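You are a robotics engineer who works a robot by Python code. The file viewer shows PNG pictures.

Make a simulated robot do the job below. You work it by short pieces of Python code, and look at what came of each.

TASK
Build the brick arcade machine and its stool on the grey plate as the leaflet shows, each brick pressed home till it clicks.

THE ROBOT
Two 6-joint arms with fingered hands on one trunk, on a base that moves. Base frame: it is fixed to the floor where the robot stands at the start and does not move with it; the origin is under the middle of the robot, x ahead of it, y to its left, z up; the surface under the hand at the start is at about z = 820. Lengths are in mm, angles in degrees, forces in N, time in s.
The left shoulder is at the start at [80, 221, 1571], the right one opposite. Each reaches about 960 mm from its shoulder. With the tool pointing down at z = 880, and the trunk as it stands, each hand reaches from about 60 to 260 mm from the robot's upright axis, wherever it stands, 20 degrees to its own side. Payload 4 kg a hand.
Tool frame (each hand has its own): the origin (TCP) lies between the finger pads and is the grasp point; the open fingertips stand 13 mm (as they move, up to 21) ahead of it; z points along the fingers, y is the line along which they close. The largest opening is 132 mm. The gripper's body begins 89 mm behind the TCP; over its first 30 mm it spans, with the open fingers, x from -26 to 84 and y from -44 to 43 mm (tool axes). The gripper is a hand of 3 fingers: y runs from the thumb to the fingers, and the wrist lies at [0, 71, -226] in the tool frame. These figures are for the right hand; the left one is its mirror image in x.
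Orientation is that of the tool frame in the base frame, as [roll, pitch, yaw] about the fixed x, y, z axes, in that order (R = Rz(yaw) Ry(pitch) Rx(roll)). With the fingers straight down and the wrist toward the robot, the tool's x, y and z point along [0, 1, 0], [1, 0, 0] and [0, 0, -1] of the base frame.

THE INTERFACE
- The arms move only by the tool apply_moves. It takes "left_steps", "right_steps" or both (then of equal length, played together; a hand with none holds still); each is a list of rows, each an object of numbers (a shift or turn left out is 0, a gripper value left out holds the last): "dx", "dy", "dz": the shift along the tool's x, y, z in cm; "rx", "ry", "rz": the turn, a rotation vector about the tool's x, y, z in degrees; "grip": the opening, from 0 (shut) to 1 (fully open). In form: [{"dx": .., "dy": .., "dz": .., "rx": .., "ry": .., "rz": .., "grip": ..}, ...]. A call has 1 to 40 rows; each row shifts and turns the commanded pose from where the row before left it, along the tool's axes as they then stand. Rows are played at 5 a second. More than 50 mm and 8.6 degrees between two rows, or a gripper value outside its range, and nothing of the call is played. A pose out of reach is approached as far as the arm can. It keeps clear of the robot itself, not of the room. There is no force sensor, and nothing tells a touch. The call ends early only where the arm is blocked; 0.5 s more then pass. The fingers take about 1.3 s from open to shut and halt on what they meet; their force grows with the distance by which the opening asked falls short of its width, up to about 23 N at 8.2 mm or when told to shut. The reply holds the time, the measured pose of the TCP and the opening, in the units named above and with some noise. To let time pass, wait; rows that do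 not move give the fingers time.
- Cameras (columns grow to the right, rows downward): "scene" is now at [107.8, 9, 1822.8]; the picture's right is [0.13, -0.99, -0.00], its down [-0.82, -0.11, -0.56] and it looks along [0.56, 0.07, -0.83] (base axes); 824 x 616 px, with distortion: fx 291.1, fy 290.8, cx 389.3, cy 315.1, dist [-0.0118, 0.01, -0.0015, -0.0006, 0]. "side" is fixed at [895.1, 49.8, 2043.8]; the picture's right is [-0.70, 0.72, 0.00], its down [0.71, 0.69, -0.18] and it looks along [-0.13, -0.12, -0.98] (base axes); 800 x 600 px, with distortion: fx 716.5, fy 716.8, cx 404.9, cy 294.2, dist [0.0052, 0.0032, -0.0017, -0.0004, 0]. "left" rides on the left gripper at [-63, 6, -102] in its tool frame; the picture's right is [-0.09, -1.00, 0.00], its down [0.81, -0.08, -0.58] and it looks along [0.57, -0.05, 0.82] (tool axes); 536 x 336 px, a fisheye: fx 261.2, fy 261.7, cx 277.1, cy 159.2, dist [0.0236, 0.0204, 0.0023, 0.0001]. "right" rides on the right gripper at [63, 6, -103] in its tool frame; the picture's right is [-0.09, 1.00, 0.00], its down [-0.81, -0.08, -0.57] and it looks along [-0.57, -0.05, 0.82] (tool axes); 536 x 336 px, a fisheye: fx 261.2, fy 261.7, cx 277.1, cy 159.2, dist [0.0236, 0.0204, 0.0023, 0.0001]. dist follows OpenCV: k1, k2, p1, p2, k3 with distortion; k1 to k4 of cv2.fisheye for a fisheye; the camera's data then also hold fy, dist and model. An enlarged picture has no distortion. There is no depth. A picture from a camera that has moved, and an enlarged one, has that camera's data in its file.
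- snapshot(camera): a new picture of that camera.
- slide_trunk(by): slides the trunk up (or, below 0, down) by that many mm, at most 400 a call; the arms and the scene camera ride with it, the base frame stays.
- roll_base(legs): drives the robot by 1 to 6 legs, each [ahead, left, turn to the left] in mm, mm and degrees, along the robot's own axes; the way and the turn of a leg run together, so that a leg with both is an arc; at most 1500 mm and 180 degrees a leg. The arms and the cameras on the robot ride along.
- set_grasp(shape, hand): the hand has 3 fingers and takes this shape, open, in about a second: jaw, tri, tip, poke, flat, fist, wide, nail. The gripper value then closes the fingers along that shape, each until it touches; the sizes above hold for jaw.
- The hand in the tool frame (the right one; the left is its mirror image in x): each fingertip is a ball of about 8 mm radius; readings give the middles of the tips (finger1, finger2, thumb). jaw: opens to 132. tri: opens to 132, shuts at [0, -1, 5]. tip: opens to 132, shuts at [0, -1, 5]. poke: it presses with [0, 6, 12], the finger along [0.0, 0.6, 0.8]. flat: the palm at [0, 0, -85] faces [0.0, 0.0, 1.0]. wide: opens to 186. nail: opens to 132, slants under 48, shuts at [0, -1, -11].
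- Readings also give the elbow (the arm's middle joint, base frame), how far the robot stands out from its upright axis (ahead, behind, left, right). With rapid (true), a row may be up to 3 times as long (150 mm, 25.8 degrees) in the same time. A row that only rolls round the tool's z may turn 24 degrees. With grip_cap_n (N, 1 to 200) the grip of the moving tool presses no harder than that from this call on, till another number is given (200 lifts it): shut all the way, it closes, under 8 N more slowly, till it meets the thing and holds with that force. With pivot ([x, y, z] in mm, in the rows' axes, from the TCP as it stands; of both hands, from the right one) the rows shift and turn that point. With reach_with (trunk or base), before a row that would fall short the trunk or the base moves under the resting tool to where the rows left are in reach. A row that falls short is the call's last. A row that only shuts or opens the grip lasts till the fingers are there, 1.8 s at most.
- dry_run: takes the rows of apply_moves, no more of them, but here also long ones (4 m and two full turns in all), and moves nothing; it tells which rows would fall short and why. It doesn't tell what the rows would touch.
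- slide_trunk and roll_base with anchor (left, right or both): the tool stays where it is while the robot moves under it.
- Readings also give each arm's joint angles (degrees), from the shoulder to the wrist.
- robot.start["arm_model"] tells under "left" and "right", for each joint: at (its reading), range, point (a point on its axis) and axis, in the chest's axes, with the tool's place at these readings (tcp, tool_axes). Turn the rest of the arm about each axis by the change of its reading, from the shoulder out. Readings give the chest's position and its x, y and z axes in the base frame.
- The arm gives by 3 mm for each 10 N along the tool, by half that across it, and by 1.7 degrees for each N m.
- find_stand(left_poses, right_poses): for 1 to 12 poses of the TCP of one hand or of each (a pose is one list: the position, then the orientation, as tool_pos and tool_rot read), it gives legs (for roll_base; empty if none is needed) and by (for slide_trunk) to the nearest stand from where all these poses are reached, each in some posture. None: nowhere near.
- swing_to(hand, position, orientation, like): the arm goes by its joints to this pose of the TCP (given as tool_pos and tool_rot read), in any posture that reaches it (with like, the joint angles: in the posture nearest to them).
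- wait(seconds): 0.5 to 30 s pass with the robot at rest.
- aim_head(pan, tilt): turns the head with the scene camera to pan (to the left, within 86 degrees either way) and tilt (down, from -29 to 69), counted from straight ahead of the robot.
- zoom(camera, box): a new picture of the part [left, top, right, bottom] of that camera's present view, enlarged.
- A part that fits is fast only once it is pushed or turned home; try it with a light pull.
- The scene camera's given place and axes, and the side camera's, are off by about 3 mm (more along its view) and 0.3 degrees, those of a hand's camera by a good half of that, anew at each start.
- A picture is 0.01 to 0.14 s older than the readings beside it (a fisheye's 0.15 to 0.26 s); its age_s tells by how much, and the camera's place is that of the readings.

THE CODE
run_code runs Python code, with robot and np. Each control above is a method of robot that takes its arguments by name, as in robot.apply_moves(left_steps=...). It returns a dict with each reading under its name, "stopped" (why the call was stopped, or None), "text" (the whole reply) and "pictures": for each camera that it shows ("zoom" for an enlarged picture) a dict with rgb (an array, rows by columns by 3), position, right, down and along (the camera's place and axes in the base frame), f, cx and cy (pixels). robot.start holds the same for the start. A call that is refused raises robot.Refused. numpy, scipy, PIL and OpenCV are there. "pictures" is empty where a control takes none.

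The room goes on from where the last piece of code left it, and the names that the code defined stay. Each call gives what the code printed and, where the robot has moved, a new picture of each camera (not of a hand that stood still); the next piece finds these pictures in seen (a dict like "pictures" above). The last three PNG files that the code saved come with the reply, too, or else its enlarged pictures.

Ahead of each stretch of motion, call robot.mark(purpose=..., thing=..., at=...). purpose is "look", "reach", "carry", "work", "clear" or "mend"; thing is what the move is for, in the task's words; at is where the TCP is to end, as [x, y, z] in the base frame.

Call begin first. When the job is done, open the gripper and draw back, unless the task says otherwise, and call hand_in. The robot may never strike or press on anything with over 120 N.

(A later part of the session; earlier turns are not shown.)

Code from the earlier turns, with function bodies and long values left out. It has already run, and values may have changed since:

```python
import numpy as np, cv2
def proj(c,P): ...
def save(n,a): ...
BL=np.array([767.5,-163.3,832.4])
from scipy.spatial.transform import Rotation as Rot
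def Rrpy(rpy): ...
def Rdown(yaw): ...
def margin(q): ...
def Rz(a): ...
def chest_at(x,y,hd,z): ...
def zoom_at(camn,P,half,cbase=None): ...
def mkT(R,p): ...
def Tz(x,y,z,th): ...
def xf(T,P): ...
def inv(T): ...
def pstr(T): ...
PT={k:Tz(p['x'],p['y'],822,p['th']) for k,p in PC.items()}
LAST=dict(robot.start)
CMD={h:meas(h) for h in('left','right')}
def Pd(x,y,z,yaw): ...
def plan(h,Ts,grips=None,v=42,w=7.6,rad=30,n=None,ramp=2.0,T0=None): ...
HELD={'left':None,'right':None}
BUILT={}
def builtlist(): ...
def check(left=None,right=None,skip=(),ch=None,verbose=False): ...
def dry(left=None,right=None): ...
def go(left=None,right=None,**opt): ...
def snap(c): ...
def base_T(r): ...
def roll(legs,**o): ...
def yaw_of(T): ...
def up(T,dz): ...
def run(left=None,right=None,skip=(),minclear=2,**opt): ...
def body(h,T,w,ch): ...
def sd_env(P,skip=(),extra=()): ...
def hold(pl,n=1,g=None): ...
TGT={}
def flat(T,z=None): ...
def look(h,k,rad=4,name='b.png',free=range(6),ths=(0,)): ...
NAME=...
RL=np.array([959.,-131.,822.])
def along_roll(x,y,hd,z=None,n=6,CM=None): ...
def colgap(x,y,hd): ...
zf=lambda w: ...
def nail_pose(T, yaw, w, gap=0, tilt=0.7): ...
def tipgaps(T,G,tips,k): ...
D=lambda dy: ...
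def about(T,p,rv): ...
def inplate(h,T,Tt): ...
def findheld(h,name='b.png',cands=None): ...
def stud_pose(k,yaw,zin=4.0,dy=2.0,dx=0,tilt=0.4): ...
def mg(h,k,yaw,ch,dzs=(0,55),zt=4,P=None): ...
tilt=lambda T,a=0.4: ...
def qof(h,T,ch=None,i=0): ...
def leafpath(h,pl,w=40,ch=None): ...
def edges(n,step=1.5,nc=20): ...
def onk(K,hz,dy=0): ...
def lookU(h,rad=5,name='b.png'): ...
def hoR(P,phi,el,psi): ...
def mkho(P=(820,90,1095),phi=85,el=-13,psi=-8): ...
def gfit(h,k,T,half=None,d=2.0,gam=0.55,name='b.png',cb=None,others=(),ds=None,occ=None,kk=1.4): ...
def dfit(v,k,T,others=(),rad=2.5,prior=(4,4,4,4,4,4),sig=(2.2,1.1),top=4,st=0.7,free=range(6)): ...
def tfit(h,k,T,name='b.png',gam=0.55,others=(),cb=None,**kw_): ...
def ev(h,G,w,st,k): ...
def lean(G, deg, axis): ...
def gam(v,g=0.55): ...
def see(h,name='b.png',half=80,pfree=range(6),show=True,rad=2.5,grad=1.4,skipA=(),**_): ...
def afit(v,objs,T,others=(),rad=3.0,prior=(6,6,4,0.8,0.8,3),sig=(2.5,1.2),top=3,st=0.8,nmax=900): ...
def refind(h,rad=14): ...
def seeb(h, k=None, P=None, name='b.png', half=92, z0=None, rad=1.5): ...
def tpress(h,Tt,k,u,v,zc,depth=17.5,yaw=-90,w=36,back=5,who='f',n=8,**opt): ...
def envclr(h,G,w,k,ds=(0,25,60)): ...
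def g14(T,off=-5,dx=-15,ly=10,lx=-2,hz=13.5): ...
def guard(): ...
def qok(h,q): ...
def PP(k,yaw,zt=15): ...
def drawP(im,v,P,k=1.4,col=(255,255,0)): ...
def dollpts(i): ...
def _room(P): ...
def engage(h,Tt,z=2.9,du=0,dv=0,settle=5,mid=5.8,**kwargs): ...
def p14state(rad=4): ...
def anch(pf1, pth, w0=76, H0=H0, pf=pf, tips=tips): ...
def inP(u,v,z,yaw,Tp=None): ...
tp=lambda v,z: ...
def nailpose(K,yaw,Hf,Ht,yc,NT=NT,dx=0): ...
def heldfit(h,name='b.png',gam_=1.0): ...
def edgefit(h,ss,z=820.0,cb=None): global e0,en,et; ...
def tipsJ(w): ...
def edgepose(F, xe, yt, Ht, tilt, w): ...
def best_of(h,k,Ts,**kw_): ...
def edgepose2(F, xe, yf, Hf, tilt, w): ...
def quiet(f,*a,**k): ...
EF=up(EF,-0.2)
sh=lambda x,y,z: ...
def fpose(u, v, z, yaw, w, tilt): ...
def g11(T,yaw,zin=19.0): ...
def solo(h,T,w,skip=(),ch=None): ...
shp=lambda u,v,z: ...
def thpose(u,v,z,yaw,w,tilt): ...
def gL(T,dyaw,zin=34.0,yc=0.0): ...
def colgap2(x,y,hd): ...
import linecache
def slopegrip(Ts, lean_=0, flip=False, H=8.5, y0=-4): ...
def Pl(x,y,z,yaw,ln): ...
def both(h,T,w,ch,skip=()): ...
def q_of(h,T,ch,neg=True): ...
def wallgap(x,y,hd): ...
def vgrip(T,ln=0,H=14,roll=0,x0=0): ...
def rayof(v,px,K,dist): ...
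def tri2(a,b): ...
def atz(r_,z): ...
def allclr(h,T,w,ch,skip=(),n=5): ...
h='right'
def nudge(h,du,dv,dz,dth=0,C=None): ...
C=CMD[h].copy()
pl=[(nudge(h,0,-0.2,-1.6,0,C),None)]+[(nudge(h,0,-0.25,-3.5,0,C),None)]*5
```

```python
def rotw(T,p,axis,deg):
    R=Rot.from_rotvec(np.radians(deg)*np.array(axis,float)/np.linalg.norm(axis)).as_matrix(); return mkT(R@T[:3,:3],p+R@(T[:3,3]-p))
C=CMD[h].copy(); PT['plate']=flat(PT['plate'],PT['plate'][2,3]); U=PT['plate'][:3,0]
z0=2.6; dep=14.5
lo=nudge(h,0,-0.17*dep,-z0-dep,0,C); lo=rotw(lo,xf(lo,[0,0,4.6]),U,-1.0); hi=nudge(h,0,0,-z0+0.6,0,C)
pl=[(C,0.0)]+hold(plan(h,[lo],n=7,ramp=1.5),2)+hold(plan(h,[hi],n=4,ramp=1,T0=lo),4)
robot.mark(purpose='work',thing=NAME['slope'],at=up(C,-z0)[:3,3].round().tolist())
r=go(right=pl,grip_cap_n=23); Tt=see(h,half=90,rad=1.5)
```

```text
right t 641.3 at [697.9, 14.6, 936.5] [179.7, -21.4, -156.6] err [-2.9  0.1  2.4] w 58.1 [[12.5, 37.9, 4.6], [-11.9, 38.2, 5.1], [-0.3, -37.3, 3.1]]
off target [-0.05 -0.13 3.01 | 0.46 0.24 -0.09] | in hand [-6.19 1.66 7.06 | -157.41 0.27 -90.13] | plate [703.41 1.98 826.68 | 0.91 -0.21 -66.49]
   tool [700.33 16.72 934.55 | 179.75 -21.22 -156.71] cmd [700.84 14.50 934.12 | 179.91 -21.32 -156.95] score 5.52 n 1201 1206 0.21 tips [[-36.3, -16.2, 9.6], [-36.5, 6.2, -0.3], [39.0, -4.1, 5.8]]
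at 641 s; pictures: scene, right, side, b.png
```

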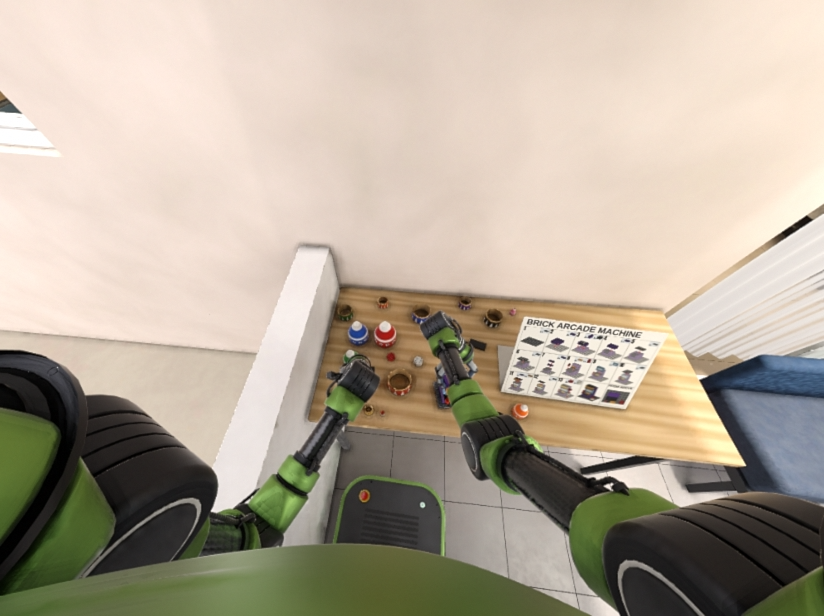

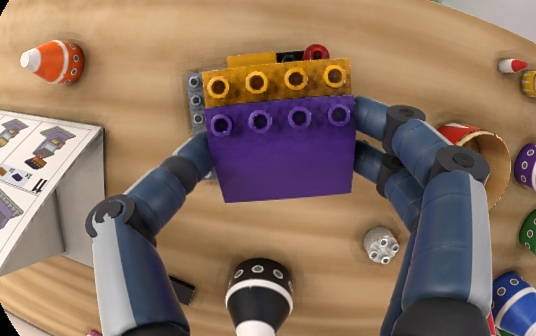

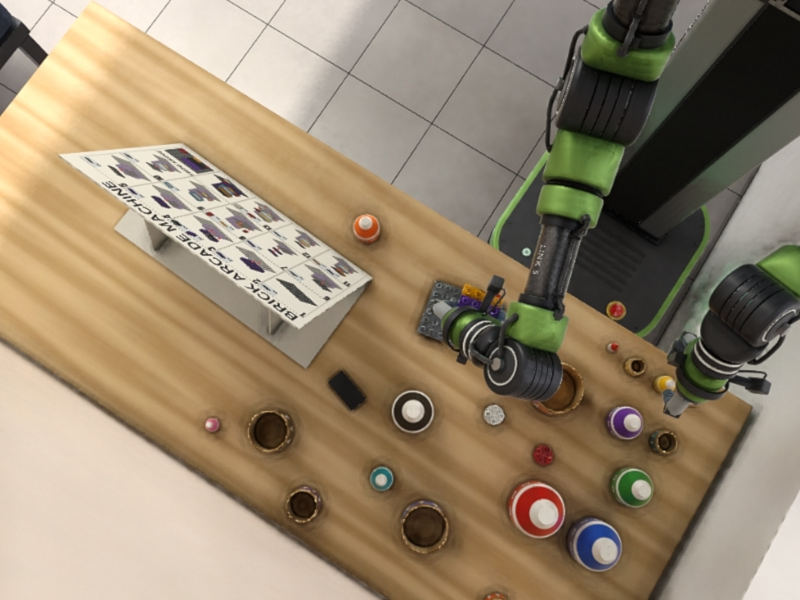

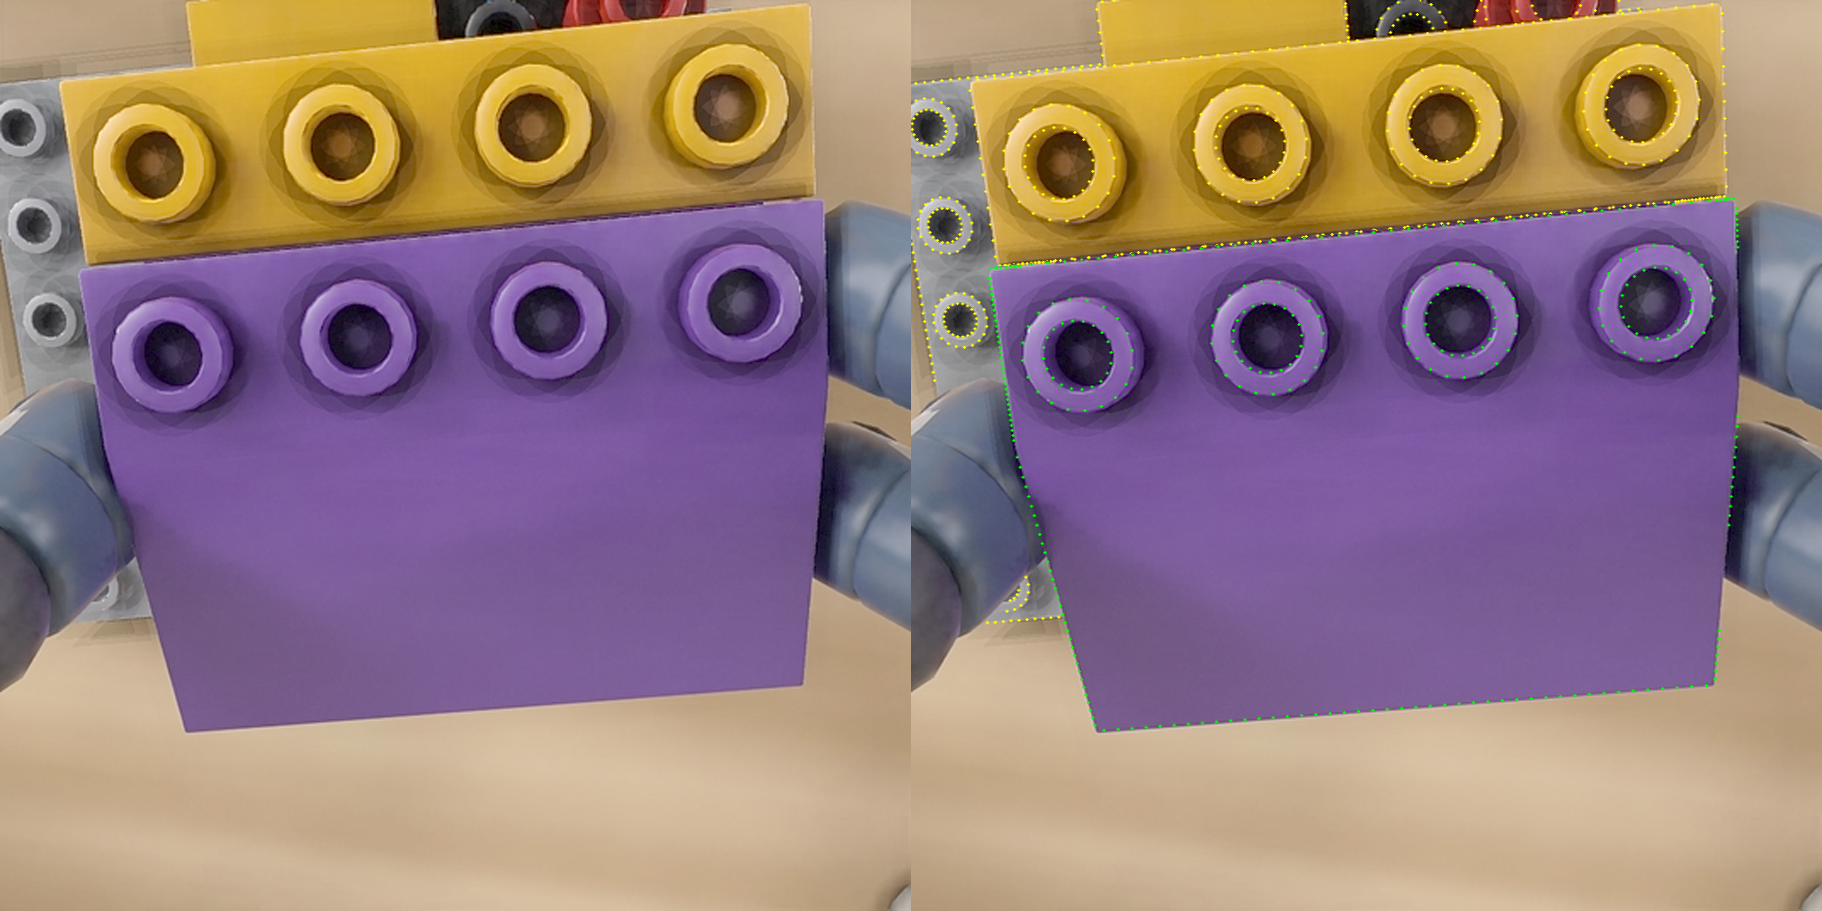

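```python
robot.mark(purpose='mend',thing=NAME['slope'],at=up(CMD[h],-5)[:3,3].round().tolist())
C=up(CMD[h],-5.0)
r=go(right=hold(plan(h,[C],n=3,ramp=1),1)+[(C,76/132)],grip_cap_n=200)
BUILT['slope']=TGT['slope']; HELD[h]=None; PT['plate']=flat(PT['plate'],822)
def spose(dz,w=36,ln=21.5,vc=11.2,u=-16):
    R=PT['plate'][:3,:3]@Rdown(-90)@Rrpy([0,ln,0]); return mkT(R,xf(PT['plate'],[u,vc,96+3.4+23.0+dz])-R@[0,w/2+8,5.0])
SP=spose(4); print(pstr(SP),solo(h,SP,36),solo(h,spose(-22),36,skip=('slope',)), xf(inv(PT['plate'])@spose(0),tipsJ(36)).round(1))
pl=hold(plan(h,[up(C,36),up(SP,5),SP],[None,36/132,None],rad=8,v=11,ramp=1.5),4)
robot.mark(purpose='work',thing=NAME['slope'],at=spose(-4)[:3,3].round().tolist())
print(check(right=pl))
r=run(right=pl,skip=('slope',),minclear=-1); Tt=seeb(h,'slope',z0=3.4)
```

```text
right t 643.2 at [699.5, 15.7, 931.1] [179.8, -21.4, -156.6] err [-1.3  1.2  2. ] w 75.1 [[11.8, 45.6, 5.4], [-12.0, 46.9, 5.1], [-0.4, -48.4, 4.1]]
[719.35 -1.99 953.05 | 180.00 -21.50 -156.49] ((-0.8, 'slope', 'fing'), 14, [-16, 21, 60, -40, -101, -97]) ((-7.6, 'k44', 'fing'), 18, [-16, 23, 53, -40, -97, -93]) [[-1.600e+01  1.000e-01  1.270e+02]
 [-1.600e+01  2.240e+01  1.182e+02]
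 [ 3.660e+01  1.160e+01  1.234e+02]]
{'right': {'n': 12, 'clear': (-0.8, 'slope', 'fing', 7), 'margin': (11, 3), 'jump': 2, 'q': [-16, 21, 60, -40, -101, -97]}, 'arms': 127}
{'right': {'n': 12, 'clear': (3.8, 'k44', 'fing', 0), 'margin': (11, 3), 'jump': 2, 'q': [-16, 21, 60, -40, -101, -97]}, 'arms': 127} 
right t 645.9 at [718.1, -0.7, 954.5] [179.7, -21.4, -156.2] err [-1.2  1.3  1.4] w 35.8 [[11.7, 24.8, 5.3], [-11.3, 25.4, 5.0], [-0.5, -27.1, 3.7]]
plate [701.41 1.17 821.21 | 0.19 -0.02 -66.52] [5.55, 5.55] 1789 1866 0.14 tips in plate [[-16.5, 3.0, 131.3], [-17.2, 24.5, 123.1], [35.4, 15.1, 128.0]]
slope off target [0.05 0.09 2.95 | 0.77 -0.17 0.03] 5.5
at 646 s; pictures: scene, right, side, b.png
```

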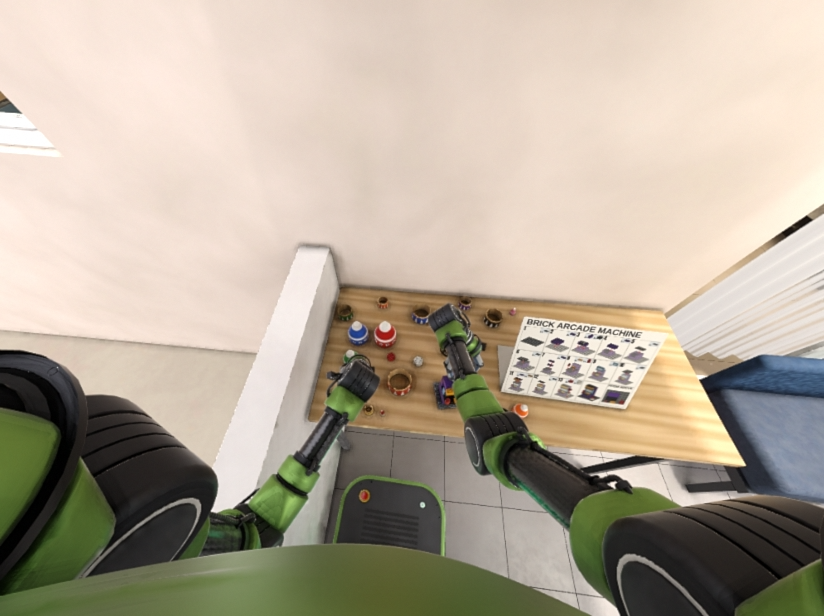

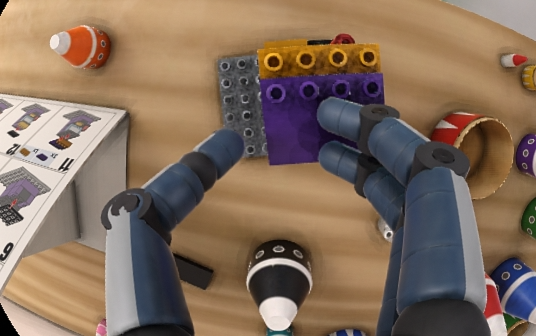

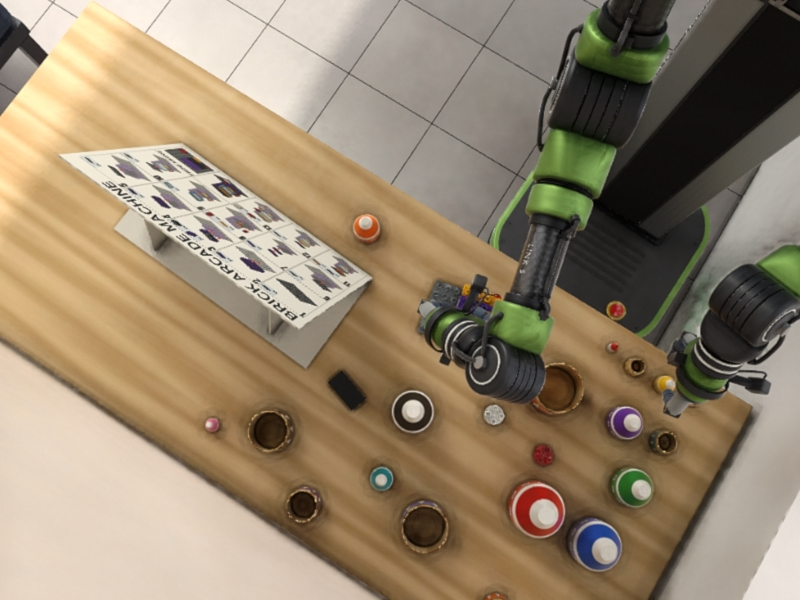

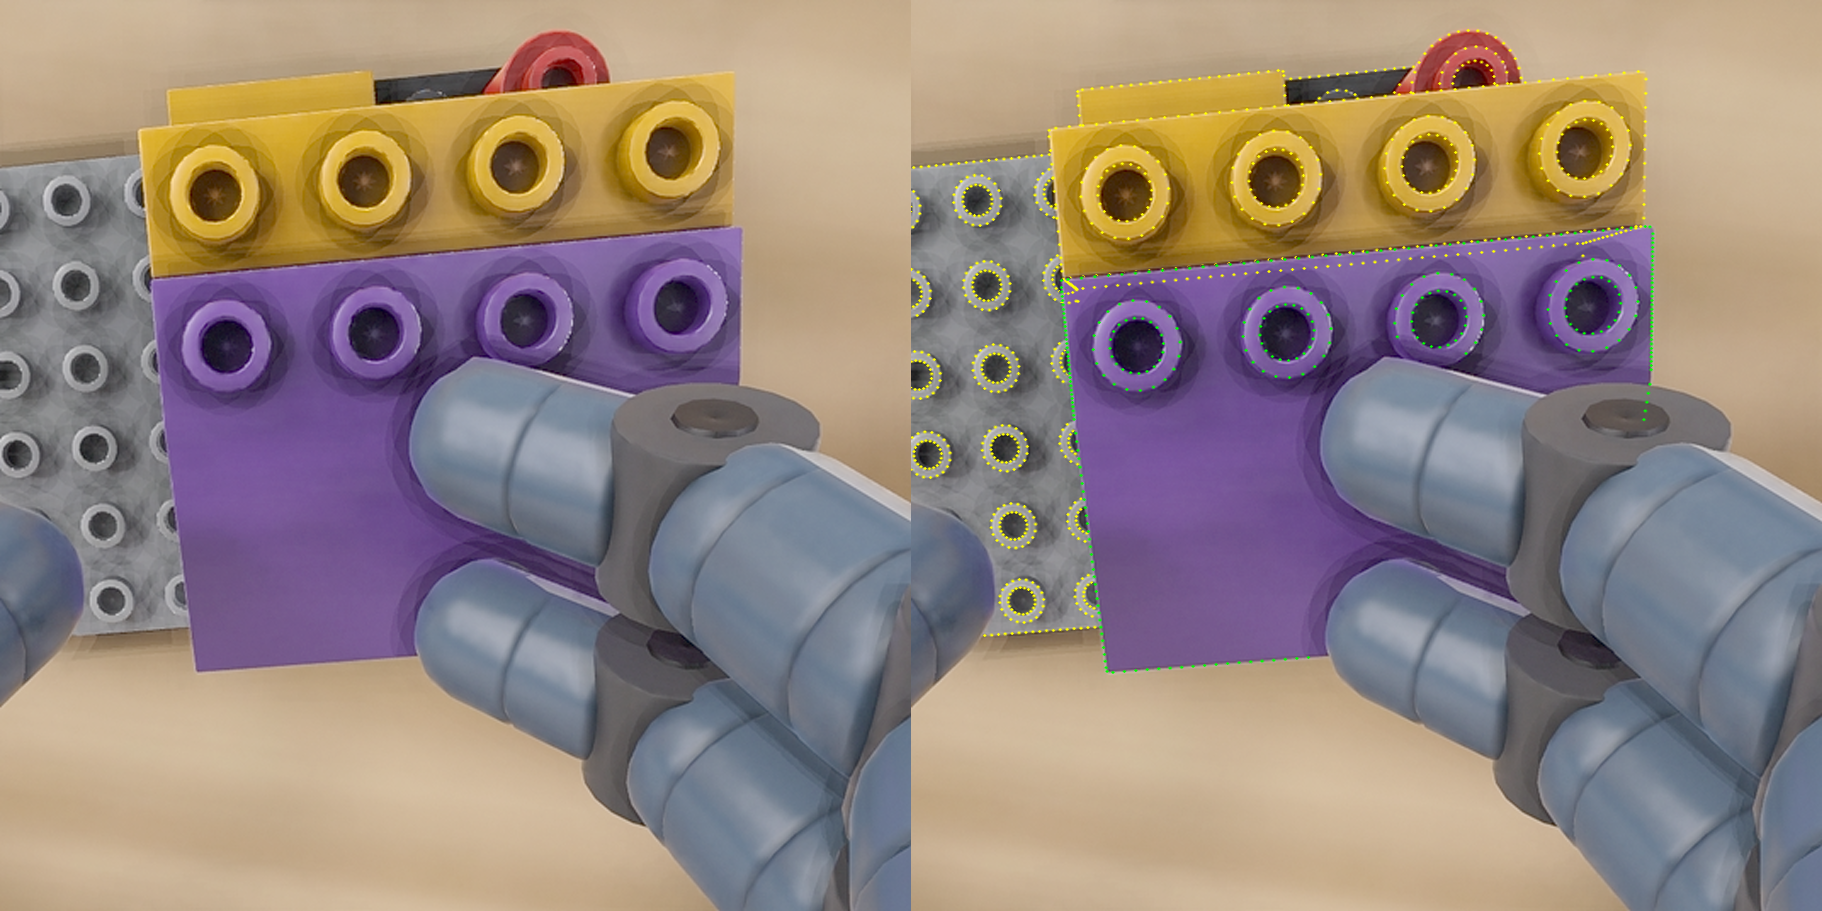

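```python
CMD[h]=Tt; PT['plate']=flat(PT['plate'],PT['plate'][2,3]); Vv=PT['plate'][:3,1]
A=spose(0.6,w=34.5); dep=21.5; B=up(A,-1-dep); B[:3,3]-=Vv*0.16*(dep-3); Cc=up(A,6)
pl=plan(h,[A],n=2,ramp=0.5)+hold(plan(h,[B],n=9,ramp=1.5,T0=A),2)+hold(plan(h,[up(A,-3),Cc],n=5,ramp=1,rad=1,T0=B),3)
r=go(right=pl); Tt=seeb(h,'slope')
```

```text
right t 650.2 at [715.8, -3.5, 956.0] [-179.8, -21.7, -156.5] err [-1.3 -1.4  1.1] w 37.1 [[11.8, 27.5, 5.4], [-11.9, 27.3, 5.0], [-0.5, -27.1, 3.7]]
plate [698.01 2.27 822.60 | 0.18 -0.16 -65.96] [5.58, 5.58] 1957 2009 0.13 tips in plate [[-14.1, 4.3, 133.3], [-13.7, 26.5, 124.9], [40.6, 15.9, 130.4]]
slope off target [0.21 -0.04 0.29 | -0.29 -0.48 0.04] 5.4
at 650 s; pictures: scene, side, b.png
```

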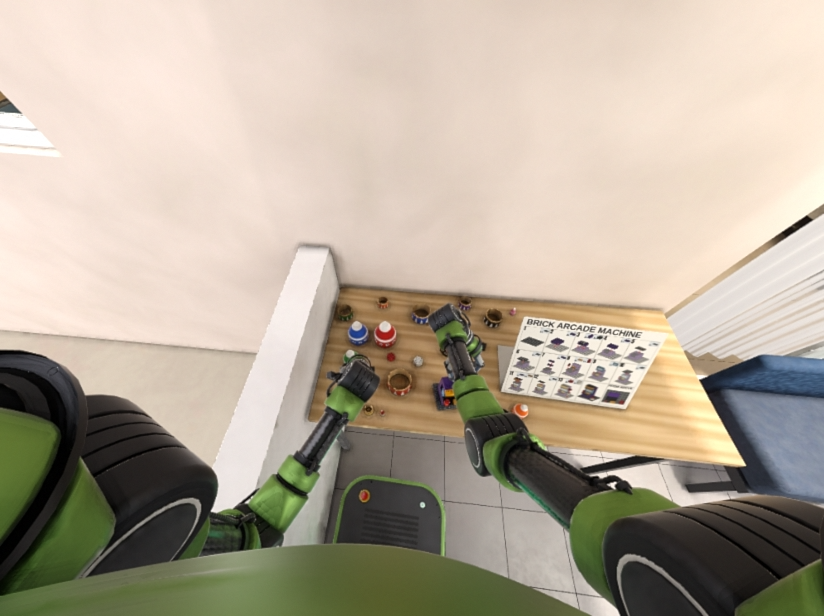

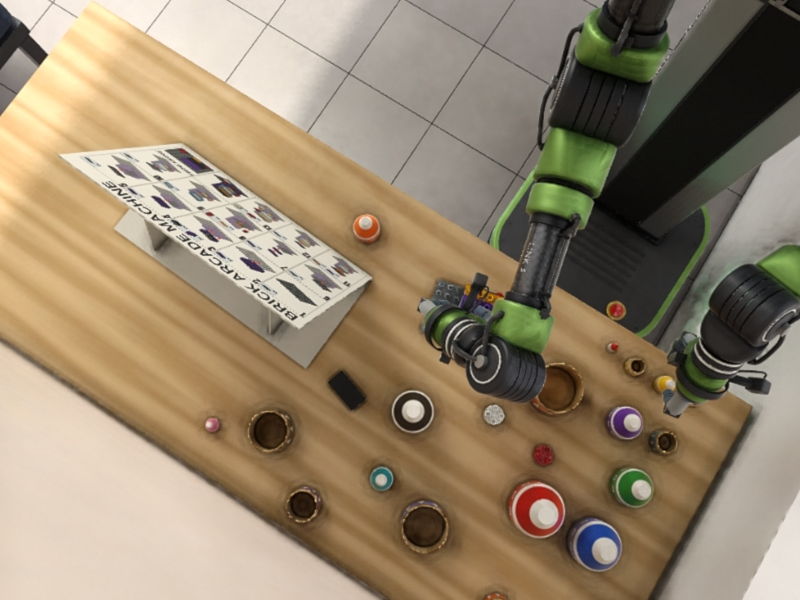

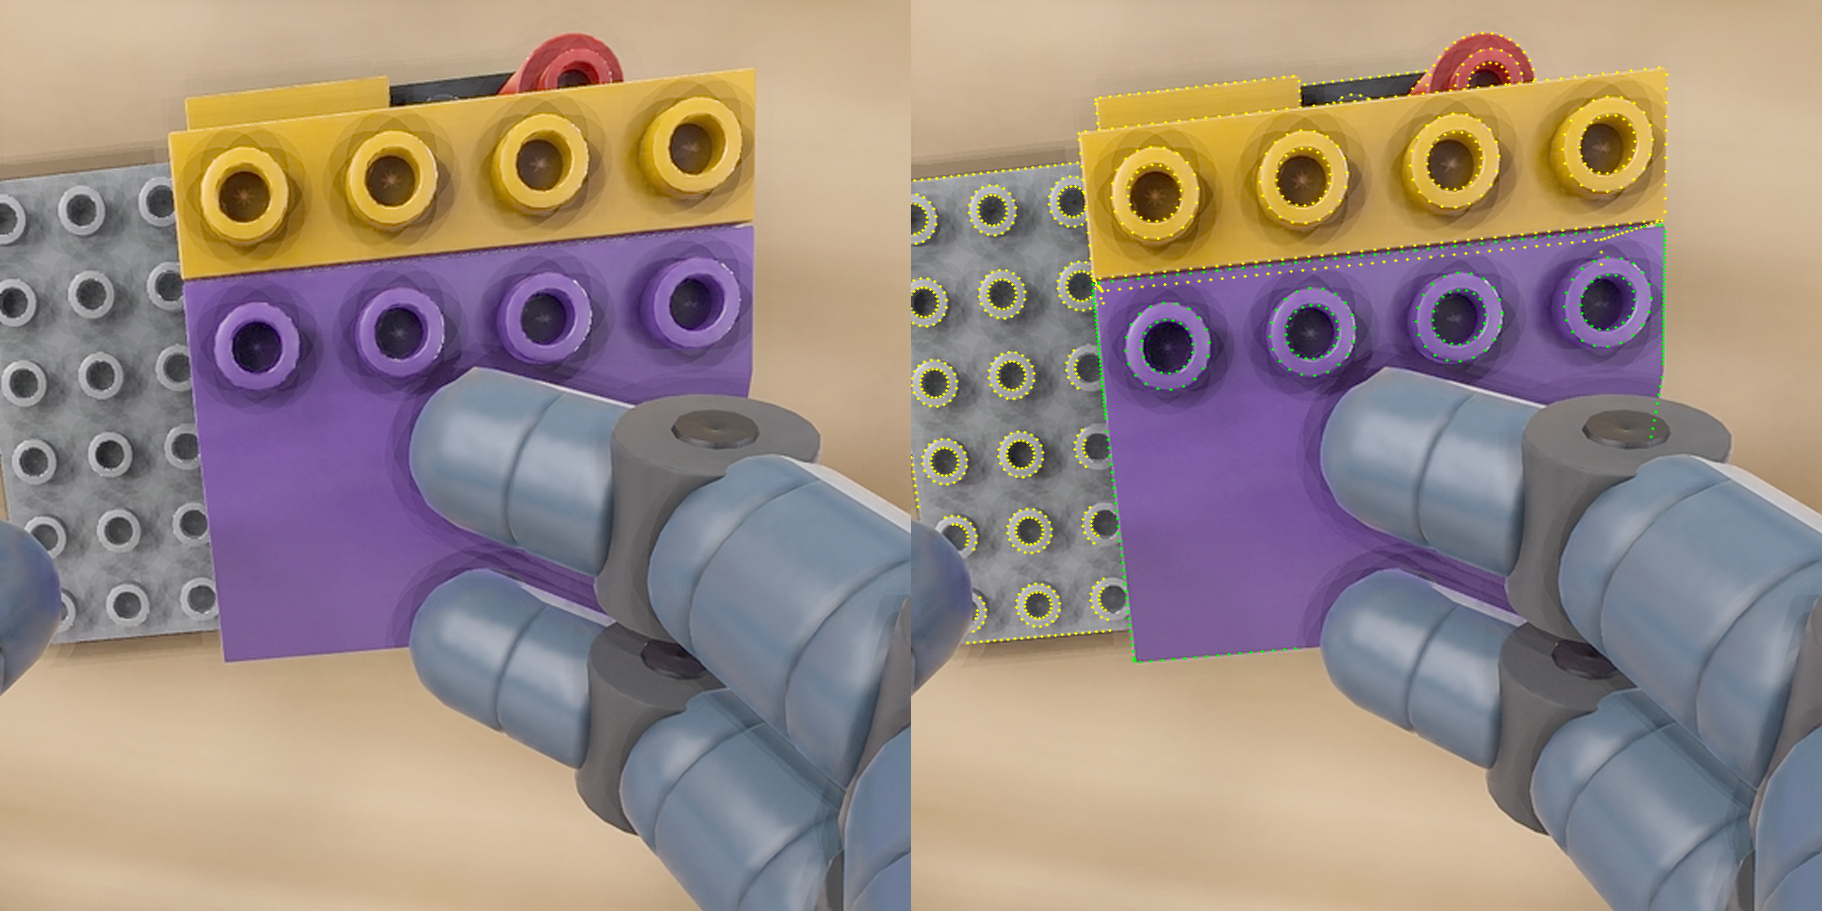

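```python
PT['plate']=flat(PT['plate'],822); CMD['right']=Tt
cb=snap('left'); c=xf(PT['plate'],[-48,0,70]); uv=proj(cb,c[None]) if False else None
v=zoom_at('left',c,55,cb); save('z.png',cv2.resize(gam(v,0.7)['rgb'],None,fx=2,fy=2,interpolation=cv2.INTER_CUBIC))
o,_=look('right','ktile',rad=5,free=(0,1,5),name='k.png')
```

```text
ktile [927.53 -54.08 822.00 | 0.00 0.00 -94.92] was [924.76 -54.22 822.00 | 0.00 0.00 -94.91] s 7.8 87 87 0.0 | in tool [-208.73 -129.95 63.05 | -160.99 -10.24 -63.26]
at 650 s; pictures: z.png, k.png
```

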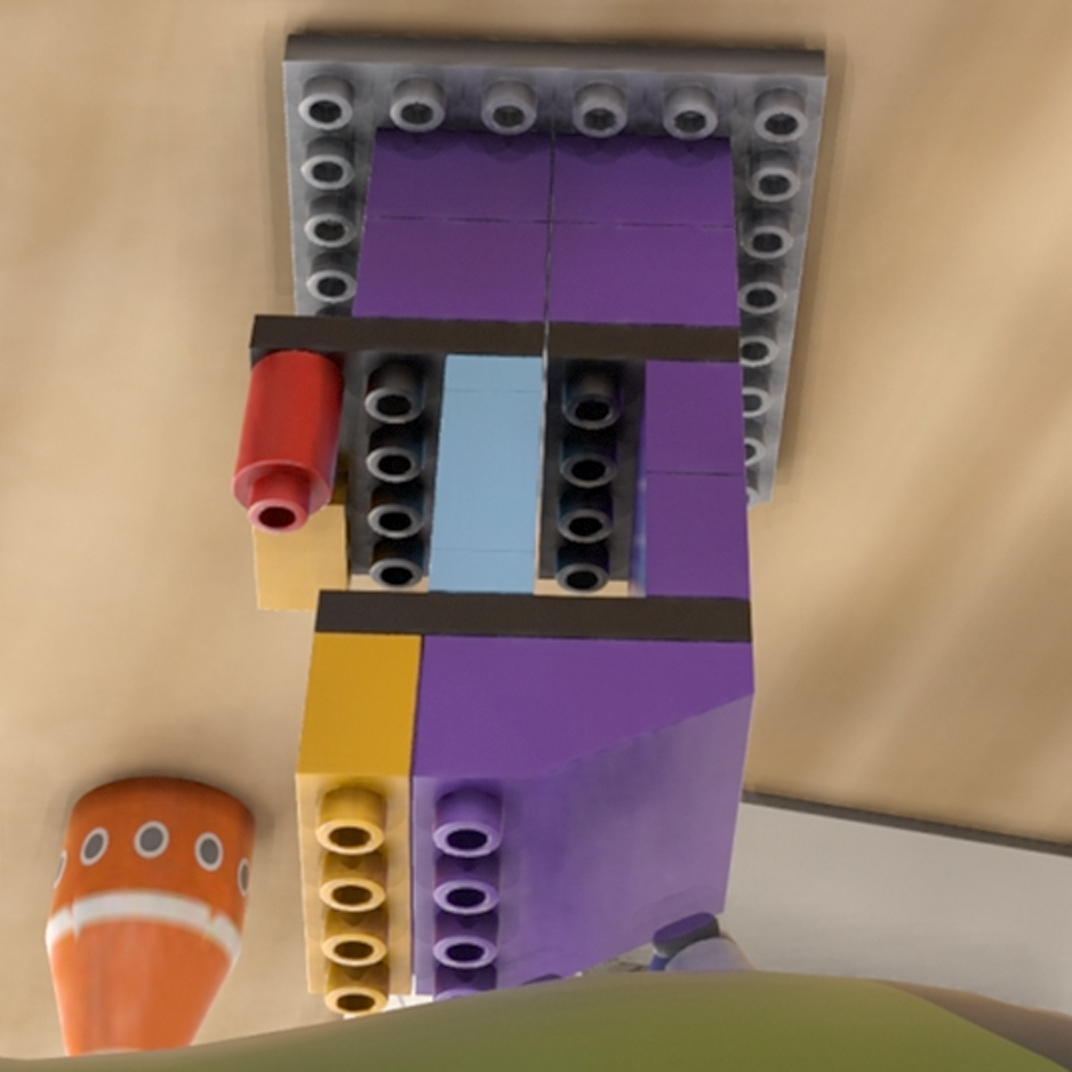

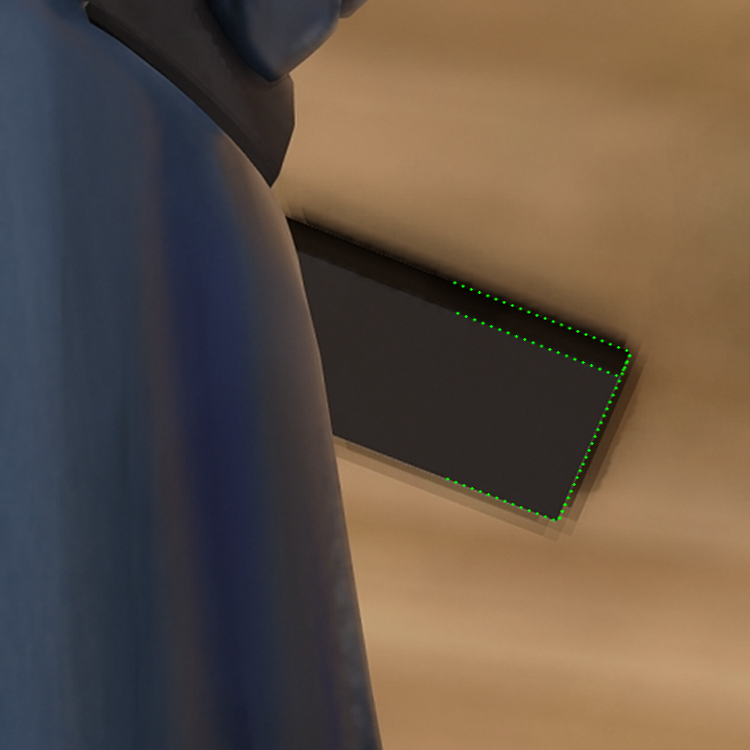

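```python
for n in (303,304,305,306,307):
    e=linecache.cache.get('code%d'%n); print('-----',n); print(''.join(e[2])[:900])
PT['ktile']=Tz(926,-54,822,-94.9); Tp=PT['plate']
poses={'k0':Pd(926,-54,835,-95),'k0h':Pd(926,-54,900,-95),'k1':Pd(790,-98,835,-88),'edge':edgepose(EF,-60,33,8,11,32),'top':inP(-16,-16,130,0)@mkT(Rrpy([11,0,0]),[0,0,0]),'toph':inP(-16,-16,165,0),
 'w':Pd(783,150,840,-95),'wh':Pd(783,150,960,-95),'r':Pd(773,255,826,-38.7),'rh':Pd(773,255,950,-38.7),'st':inP(48,-32,25,5)@mkT(Rrpy([0,-10,0]),[0,0,0]),'sth':inP(48,-32,150,5)@mkT(Rrpy([0,-10,0]),[0,0,0])}
res=[]
for x in range(300,480,20):
  for y in range(-60,140,20):
    for hd in range(-16,16,4):
      if wallgap(x,y,hd)<40 or colgap(x,y,hd)<40: continue
      for z in (1586,1540,1500):
        c_=chest_at(x,y,hd,z); qs=[q_of('left',T,c_) for T in poses.values()]
        if any(q is None or q[5]>0 for q in qs): continue
        m=[min(margin(q),q[2]-12,3*max(q[1]+24,15-q[0])) for q in qs]
        res.append((round(min(m),1),x,y,hd,z,list(poses)[int(np.argmin(m))],[int(a) for a in m]))
res.sort(reverse=True)
for r_ in res[:10]: print(r_)
print([r_ for r_ in res if r_[4]==1586][:6])
```

```text
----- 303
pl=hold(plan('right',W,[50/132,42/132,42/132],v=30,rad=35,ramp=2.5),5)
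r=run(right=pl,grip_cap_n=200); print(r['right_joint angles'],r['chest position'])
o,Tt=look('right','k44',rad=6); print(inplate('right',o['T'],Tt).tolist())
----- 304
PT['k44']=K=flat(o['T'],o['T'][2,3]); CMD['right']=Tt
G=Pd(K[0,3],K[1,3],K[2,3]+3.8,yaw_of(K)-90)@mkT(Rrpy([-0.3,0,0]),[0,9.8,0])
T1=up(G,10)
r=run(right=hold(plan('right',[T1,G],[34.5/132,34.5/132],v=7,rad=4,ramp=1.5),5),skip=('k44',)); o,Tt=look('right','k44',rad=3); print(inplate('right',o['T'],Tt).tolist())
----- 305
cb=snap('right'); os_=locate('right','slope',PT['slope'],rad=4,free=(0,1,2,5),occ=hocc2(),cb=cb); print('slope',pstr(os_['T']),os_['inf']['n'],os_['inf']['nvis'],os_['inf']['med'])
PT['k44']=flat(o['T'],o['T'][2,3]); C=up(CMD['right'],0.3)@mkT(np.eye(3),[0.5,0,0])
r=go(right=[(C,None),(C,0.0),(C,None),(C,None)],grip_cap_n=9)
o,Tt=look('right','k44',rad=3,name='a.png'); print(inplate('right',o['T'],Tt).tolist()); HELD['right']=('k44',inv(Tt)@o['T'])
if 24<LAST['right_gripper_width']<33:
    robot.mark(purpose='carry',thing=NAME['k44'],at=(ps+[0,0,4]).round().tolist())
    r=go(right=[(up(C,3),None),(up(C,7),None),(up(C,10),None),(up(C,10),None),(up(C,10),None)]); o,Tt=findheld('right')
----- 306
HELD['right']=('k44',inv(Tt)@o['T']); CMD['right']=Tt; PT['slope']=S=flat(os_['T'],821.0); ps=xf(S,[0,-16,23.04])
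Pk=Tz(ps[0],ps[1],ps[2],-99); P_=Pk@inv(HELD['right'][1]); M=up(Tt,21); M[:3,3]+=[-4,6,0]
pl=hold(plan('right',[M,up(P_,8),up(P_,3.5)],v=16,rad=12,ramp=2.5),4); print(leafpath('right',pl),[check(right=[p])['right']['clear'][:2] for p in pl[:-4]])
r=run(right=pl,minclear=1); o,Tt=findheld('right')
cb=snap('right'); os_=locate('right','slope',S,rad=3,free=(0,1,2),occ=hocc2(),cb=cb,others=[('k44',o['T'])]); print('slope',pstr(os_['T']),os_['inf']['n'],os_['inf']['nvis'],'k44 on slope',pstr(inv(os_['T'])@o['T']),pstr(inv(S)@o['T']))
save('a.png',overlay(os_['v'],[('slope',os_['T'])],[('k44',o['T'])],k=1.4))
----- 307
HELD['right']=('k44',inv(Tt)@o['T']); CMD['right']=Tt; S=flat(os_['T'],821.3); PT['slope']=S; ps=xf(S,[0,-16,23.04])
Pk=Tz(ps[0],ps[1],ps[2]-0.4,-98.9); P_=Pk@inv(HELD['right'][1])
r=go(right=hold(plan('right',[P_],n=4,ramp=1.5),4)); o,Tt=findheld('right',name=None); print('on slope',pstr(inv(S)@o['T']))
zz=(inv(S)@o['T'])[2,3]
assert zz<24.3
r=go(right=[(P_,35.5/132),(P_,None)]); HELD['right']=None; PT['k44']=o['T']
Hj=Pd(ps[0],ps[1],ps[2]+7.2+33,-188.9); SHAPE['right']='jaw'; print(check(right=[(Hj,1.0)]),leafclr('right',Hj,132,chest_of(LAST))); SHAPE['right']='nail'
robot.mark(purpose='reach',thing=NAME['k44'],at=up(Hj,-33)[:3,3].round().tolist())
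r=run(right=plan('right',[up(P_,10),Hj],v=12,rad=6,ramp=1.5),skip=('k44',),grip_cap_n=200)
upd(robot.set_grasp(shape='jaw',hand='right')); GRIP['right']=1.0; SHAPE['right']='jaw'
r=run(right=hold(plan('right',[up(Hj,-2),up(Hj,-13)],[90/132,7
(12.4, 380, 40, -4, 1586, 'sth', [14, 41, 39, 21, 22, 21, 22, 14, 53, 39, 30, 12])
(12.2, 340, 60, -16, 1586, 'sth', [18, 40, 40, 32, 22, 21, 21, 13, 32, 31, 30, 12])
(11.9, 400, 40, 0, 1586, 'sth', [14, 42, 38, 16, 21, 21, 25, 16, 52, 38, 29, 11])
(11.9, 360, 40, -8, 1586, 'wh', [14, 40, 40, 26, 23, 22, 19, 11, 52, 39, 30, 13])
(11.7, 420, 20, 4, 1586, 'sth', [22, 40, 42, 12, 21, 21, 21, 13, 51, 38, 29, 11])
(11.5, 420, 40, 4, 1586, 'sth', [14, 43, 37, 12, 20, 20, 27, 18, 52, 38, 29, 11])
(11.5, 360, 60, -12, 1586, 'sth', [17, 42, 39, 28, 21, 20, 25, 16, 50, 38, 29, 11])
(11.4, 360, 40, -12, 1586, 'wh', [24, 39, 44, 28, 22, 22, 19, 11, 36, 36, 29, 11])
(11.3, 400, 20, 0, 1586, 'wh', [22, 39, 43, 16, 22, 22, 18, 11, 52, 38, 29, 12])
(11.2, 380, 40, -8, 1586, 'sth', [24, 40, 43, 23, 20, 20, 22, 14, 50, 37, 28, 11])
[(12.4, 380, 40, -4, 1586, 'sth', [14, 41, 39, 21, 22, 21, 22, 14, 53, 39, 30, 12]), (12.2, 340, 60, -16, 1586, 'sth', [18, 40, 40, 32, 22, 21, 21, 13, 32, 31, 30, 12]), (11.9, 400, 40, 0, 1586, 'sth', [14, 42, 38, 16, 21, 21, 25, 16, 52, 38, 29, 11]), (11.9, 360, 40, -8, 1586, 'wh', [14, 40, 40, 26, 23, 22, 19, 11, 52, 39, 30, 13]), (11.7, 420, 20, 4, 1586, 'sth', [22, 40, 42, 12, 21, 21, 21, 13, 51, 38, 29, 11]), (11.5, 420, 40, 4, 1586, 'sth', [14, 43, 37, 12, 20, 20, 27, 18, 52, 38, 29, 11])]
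at 650 s; pictures: none, as the robot has not moved
```

```python
ST=(372,38,-7); c_=chest_at(*ST,1586)
def tileclr(x,y,th):
    T=Tz(x,y,822,th); P=xf(T,[(a,b,3) for a in(-32,-16,0,16,32) for b in(-16,16)]+[(-32,0,3),(32,0,3)])
    D=sd_env(P,('ktile',)+tuple(BUILT),builtlist()); out=[(float(d.min()),k) for k,d in D.items()]
    e=(RL-BL)[:2]; e/=np.linalg.norm(e); nn=np.array([-e[1],e[0]]); s=(P[:,:2]-BL[:2])@e; dl=np.hypot(np.maximum((P[:,:2]-BL[:2])@nn,0),np.maximum(np.maximum(-s-5,s-195),0)); out.append((float(dl.min()),'lbase'))
    return min(out)
for x in (926,890,860,830,800,770,740,710,680,650,620):
    best=[]
    for y in range(-150,-35,5):
        for yaw in (-100,-95,-90,-85,-80,-75,-70):
            T=Pd(x,y,835,yaw); a=allclr('left',T,32,c_,('ktile',),n=1)[0]; t=tileclr(x,y,yaw)
            best.append((round(min(a[0]-(12 if a[1] in('leaf','strut') else 0),t[0]),1),y,yaw,a[:3],(round(t[0]),t[1])))
    best.sort(reverse=True); print(x,best[0],[b[:3] for b in best[1:4]])
```

```text
926 (40.5, -55, -95, (40.5, 'doll0', 'cam'), (43, 'lbase')) [(38.8, -55, -100), (37.7, -50, -95), (36.2, -55, -90)]
890 (29.4, -65, -100, (29.4, 'doll0', 'cam'), (38, 'lbase')) [(27.3, -65, -95), (27.1, -65, -80), (26.1, -65, -85)]
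860 (33.3, -55, -75, (33.3, 'doll0', 'cam'), (35, 'doll0')) [(32.0, -60, -80), (31.7, -65, -85), (30.2, -50, -75)]
830 (31.1, -60, -70, (31.1, 'plate', 'fing'), (36, 'plate')) [(29.9, -60, -75), (29.5, -60, -100), (29.0, -55, -100)]
800 (24.9, -85, -100, (24.9, 'plate', 'fing'), (26, 'plate')) [(21.5, -80, -95), (20.8, -80, -100), (19.7, -80, -90)]
770 (22.5, -100, -90, (25.6, 'slope', 'cam'), (23, 'lbase')) [(21.9, -100, -85), (20.6, -100, -80), (19.9, -100, -75)]
740 (16.9, -110, -75, (16.9, 'slope', 'cam'), (18, 'leaf')) [(16.8, -110, -70), (16.5, -110, -80), (15.6, -105, -100)]
710 (23.3, -130, -80, (23.3, 'o14', 'cam'), (24, 'lbase')) [(21.6, -130, -75), (21.4, -125, -90), (20.0, -125, -85)]
680 (30.4, -140, -80, (32.1, 'o14', 'cam'), (30, 'doll2')) [(30.0, -140, -75), (29.0, -140, -70), (28.9, -140, -85)]
650 (38.8, -140, -70, (46.6, 'plate', 'fing'), (39, 'plate')) [(37.2, -140, -75), (37.0, -145, -95), (36.7, -145, -70)]
620 (58.3, -140, -80, (58.6, 'plate', 'fing'), (58, 'plate')) [(57.1, -145, -85), (56.4, -140, -75), (56.4, -140, -85)]
at 650 s; pictures: none, as the robot has not moved
```

```python
B0=base_T(LAST); B1=Tz(ST[0],ST[1],0,ST[2]); Dm=B1@inv(B0)
Rw=inv(Dm)@Pl(610,-400,1010,-150,0); print(pstr(Rw))
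plR=plan('right',[up(CMD['right'],35),Rw],grips=[None,40/132],v=40,rad=25)
a=along_roll(*ST,n=10,CM={'left':CMD['left'],'right':Rw}); print(check(right=plR),a[:2],pstr(a[2]['left']),dry(right=plR))
assert a[0][0]>20 and a[1][0]>40
robot.mark(purpose='clear',thing=NAME['slope'],at=Rw[:3,3].round().tolist())
r=run(right=plR,skip=('slope',))
def leg_to(x,y,hd):
    d=inv(base_T(LAST))@Tz(x,y,0,hd); dth=np.radians(yaw_of(d)); v_=Rz(-dth/2)@d[:3,3]*((dth/2)/np.sin(dth/2) if abs(dth)>1e-4 else 1); return [round(float(v_[0]),1),round(float(v_[1]),1),round(float(np.degrees(dth)),1)]
robot.mark(purpose='reach',thing=NAME['ktile'],at=[926,-54,835])
r=roll([leg_to(*ST)]); print(r['stopped'],r['chest position'])
```

```text
[546.63 -267.93 1010.00 | -180.00 0.00 -133.30]
{'right': {'n': 11, 'clear': (12.3, 'slope', 'fing', 0), 'margin': (9, 1), 'jump': 12, 'q': [38, -27, 123, -11, -58, -162]}, 'arms': 141} ((68.3, 'wallL', 'fore'), (177.7, 'doll2', 'fing')) [792.72 127.69 985.00 | 180.00 4.00 -84.70] ["right hand would fall short: row 10, 11 (row 10: the arm would meet the robot's body; short by 28.0 mm and 3.0 degrees; the last pose is in reach with the trunk moved by -150.0 mm; with reach_with the robot looks for a place from which the rows are in reach)"]
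{'right': {'n': 11, 'clear': (26.3, 'o14', 'fing', 0), 'margin': (9, 1), 'jump': 12, 'q': [38, -27, 123, -11, -58, -162]}, 'arms': 141} ["right hand would fall short: row 10, 11 (row 10: the arm would meet the robot's body; short by 28.0 mm and 3.0 degrees; the last pose is in reach with the trunk moved by -150.0 mm; with reach_with the robot looks for a place from which the rows are in reach)"]
Traceback (most recent call last):
  File "code372", line 7, in <module>
    r=run(right=plR,skip=('slope',))
  File "code31", line 14, in run
    if d!=['every row is in reach'] or min(c[h]['clear'][0] for h in c if h!='arms')<minclear or c['arms']<10: raise RuntimeError('not played')
                                                                                                               ^^^^^^^^^^^^^^^^^^^^^^^^^^^^^^^^
RuntimeError: not played
at 650 s; pictures: scene, side
```

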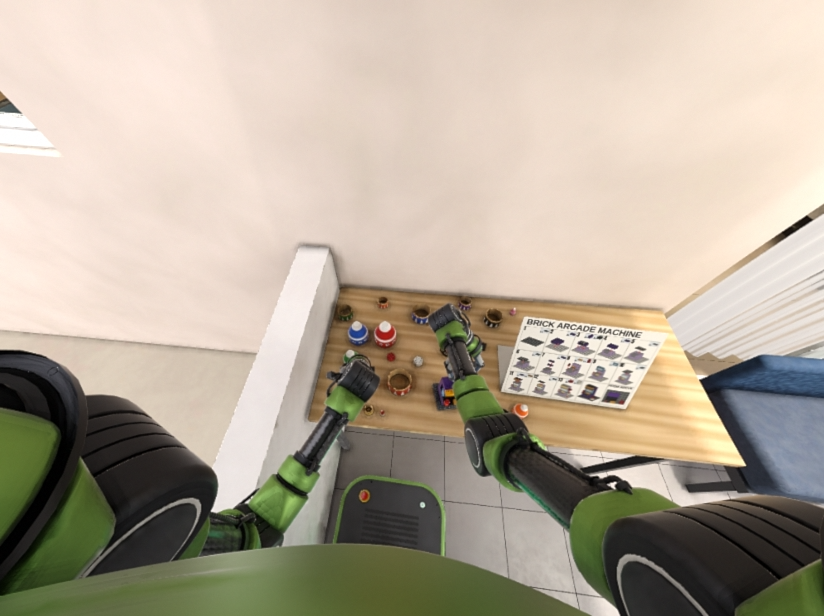

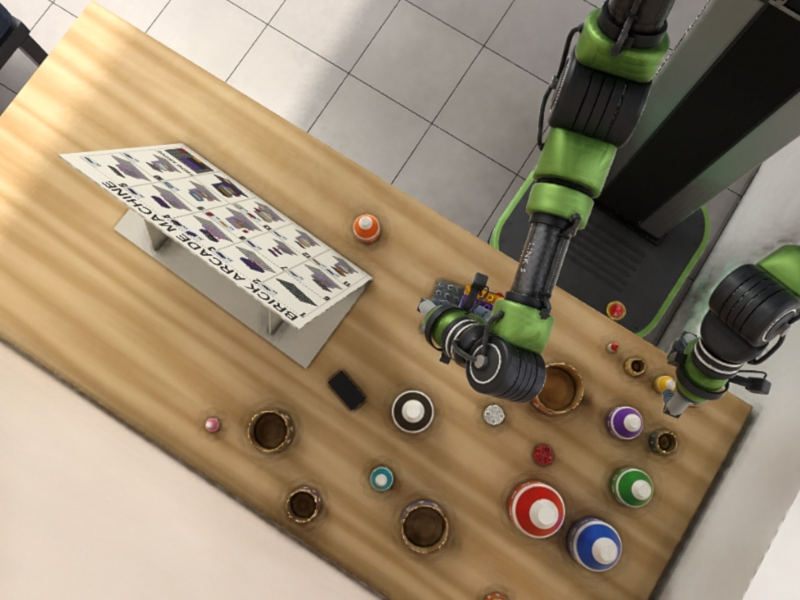

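```python
LP=[poses['k0'],poses['k1'],Pd(705,-128,835,-80),edgepose(EF,-40,33,8,11,32),poses['top'],poses['st']]
def armgap(TL_,TR_,ch):
    a=body('left',TL_,34,ch); b=body('right',TR_,40,ch); return round(float(np.min(np.linalg.norm(a[0][:,None]-b[0][None],axis=2)-a[1][:,None]-b[1][None])))
for P_ in [Pl(690,-450,1010,-170,0),Pl(700,-480,1010,-175,0),Pl(670,-500,1000,-180,0),Pl(710,-440,1020,-165,5)]:
    Rw=inv(Dm)@P_; plR=plan('right',[up(CMD['right'],35),Rw],grips=[None,40/132],v=40,rad=25)
    a=along_roll(*ST,n=10,CM={'left':CMD['left'],'right':Rw}); print(pstr(Rw),check(right=plR)['right'],a[1],dry(right=plR),[armgap(T,P_,c_) for T in LP])
```

```text
[637.62 -292.84 1010.00 | 180.00 0.00 -153.30] {'n': 11, 'clear': (11.8, 'slope', 'fing', 0), 'margin': (9, 1), 'jump': 10, 'q': [30, -10, 111, -28, -71, -135]} (129.3, 'doll2', 'fing') ['every row is in reach'] [240, 189, 134, 55, 98, 146]
[655.82 -318.70 1010.00 | 180.00 0.00 -158.30] {'n': 11, 'clear': (12.4, 'slope', 'fing', 0), 'margin': (9, 1), 'jump': 10, 'q': [32, -6, 106, -29, -72, -132]} (130.3, 'doll2', 'fing') ['every row is in reach'] [241, 187, 123, 55, 94, 136]
[632.83 -346.48 1000.00 | 180.00 0.00 -163.30] {'n': 12, 'clear': (12.2, 'slope', 'fing', 0), 'margin': (9, 1), 'jump': 9, 'q': [37, -6, 105, -29, -71, -131]} (144.3, 'doll2', 'fing') ['every row is in reach'] [240, 187, 125, 55, 94, 137]
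[653.90 -277.51 1020.00 | -180.00 -5.00 -148.30] {'n': 10, 'clear': (12.4, 'slope', 'fing', 0), 'margin': (9, 1), 'jump': 10, 'q': [25, -7, 109, -31, -75, -138]} (128.7, 'doll2', 'fing') ['every row is in reach'] [241, 188, 127, 55, 95, 139]
at 650 s; pictures: scene, side
```

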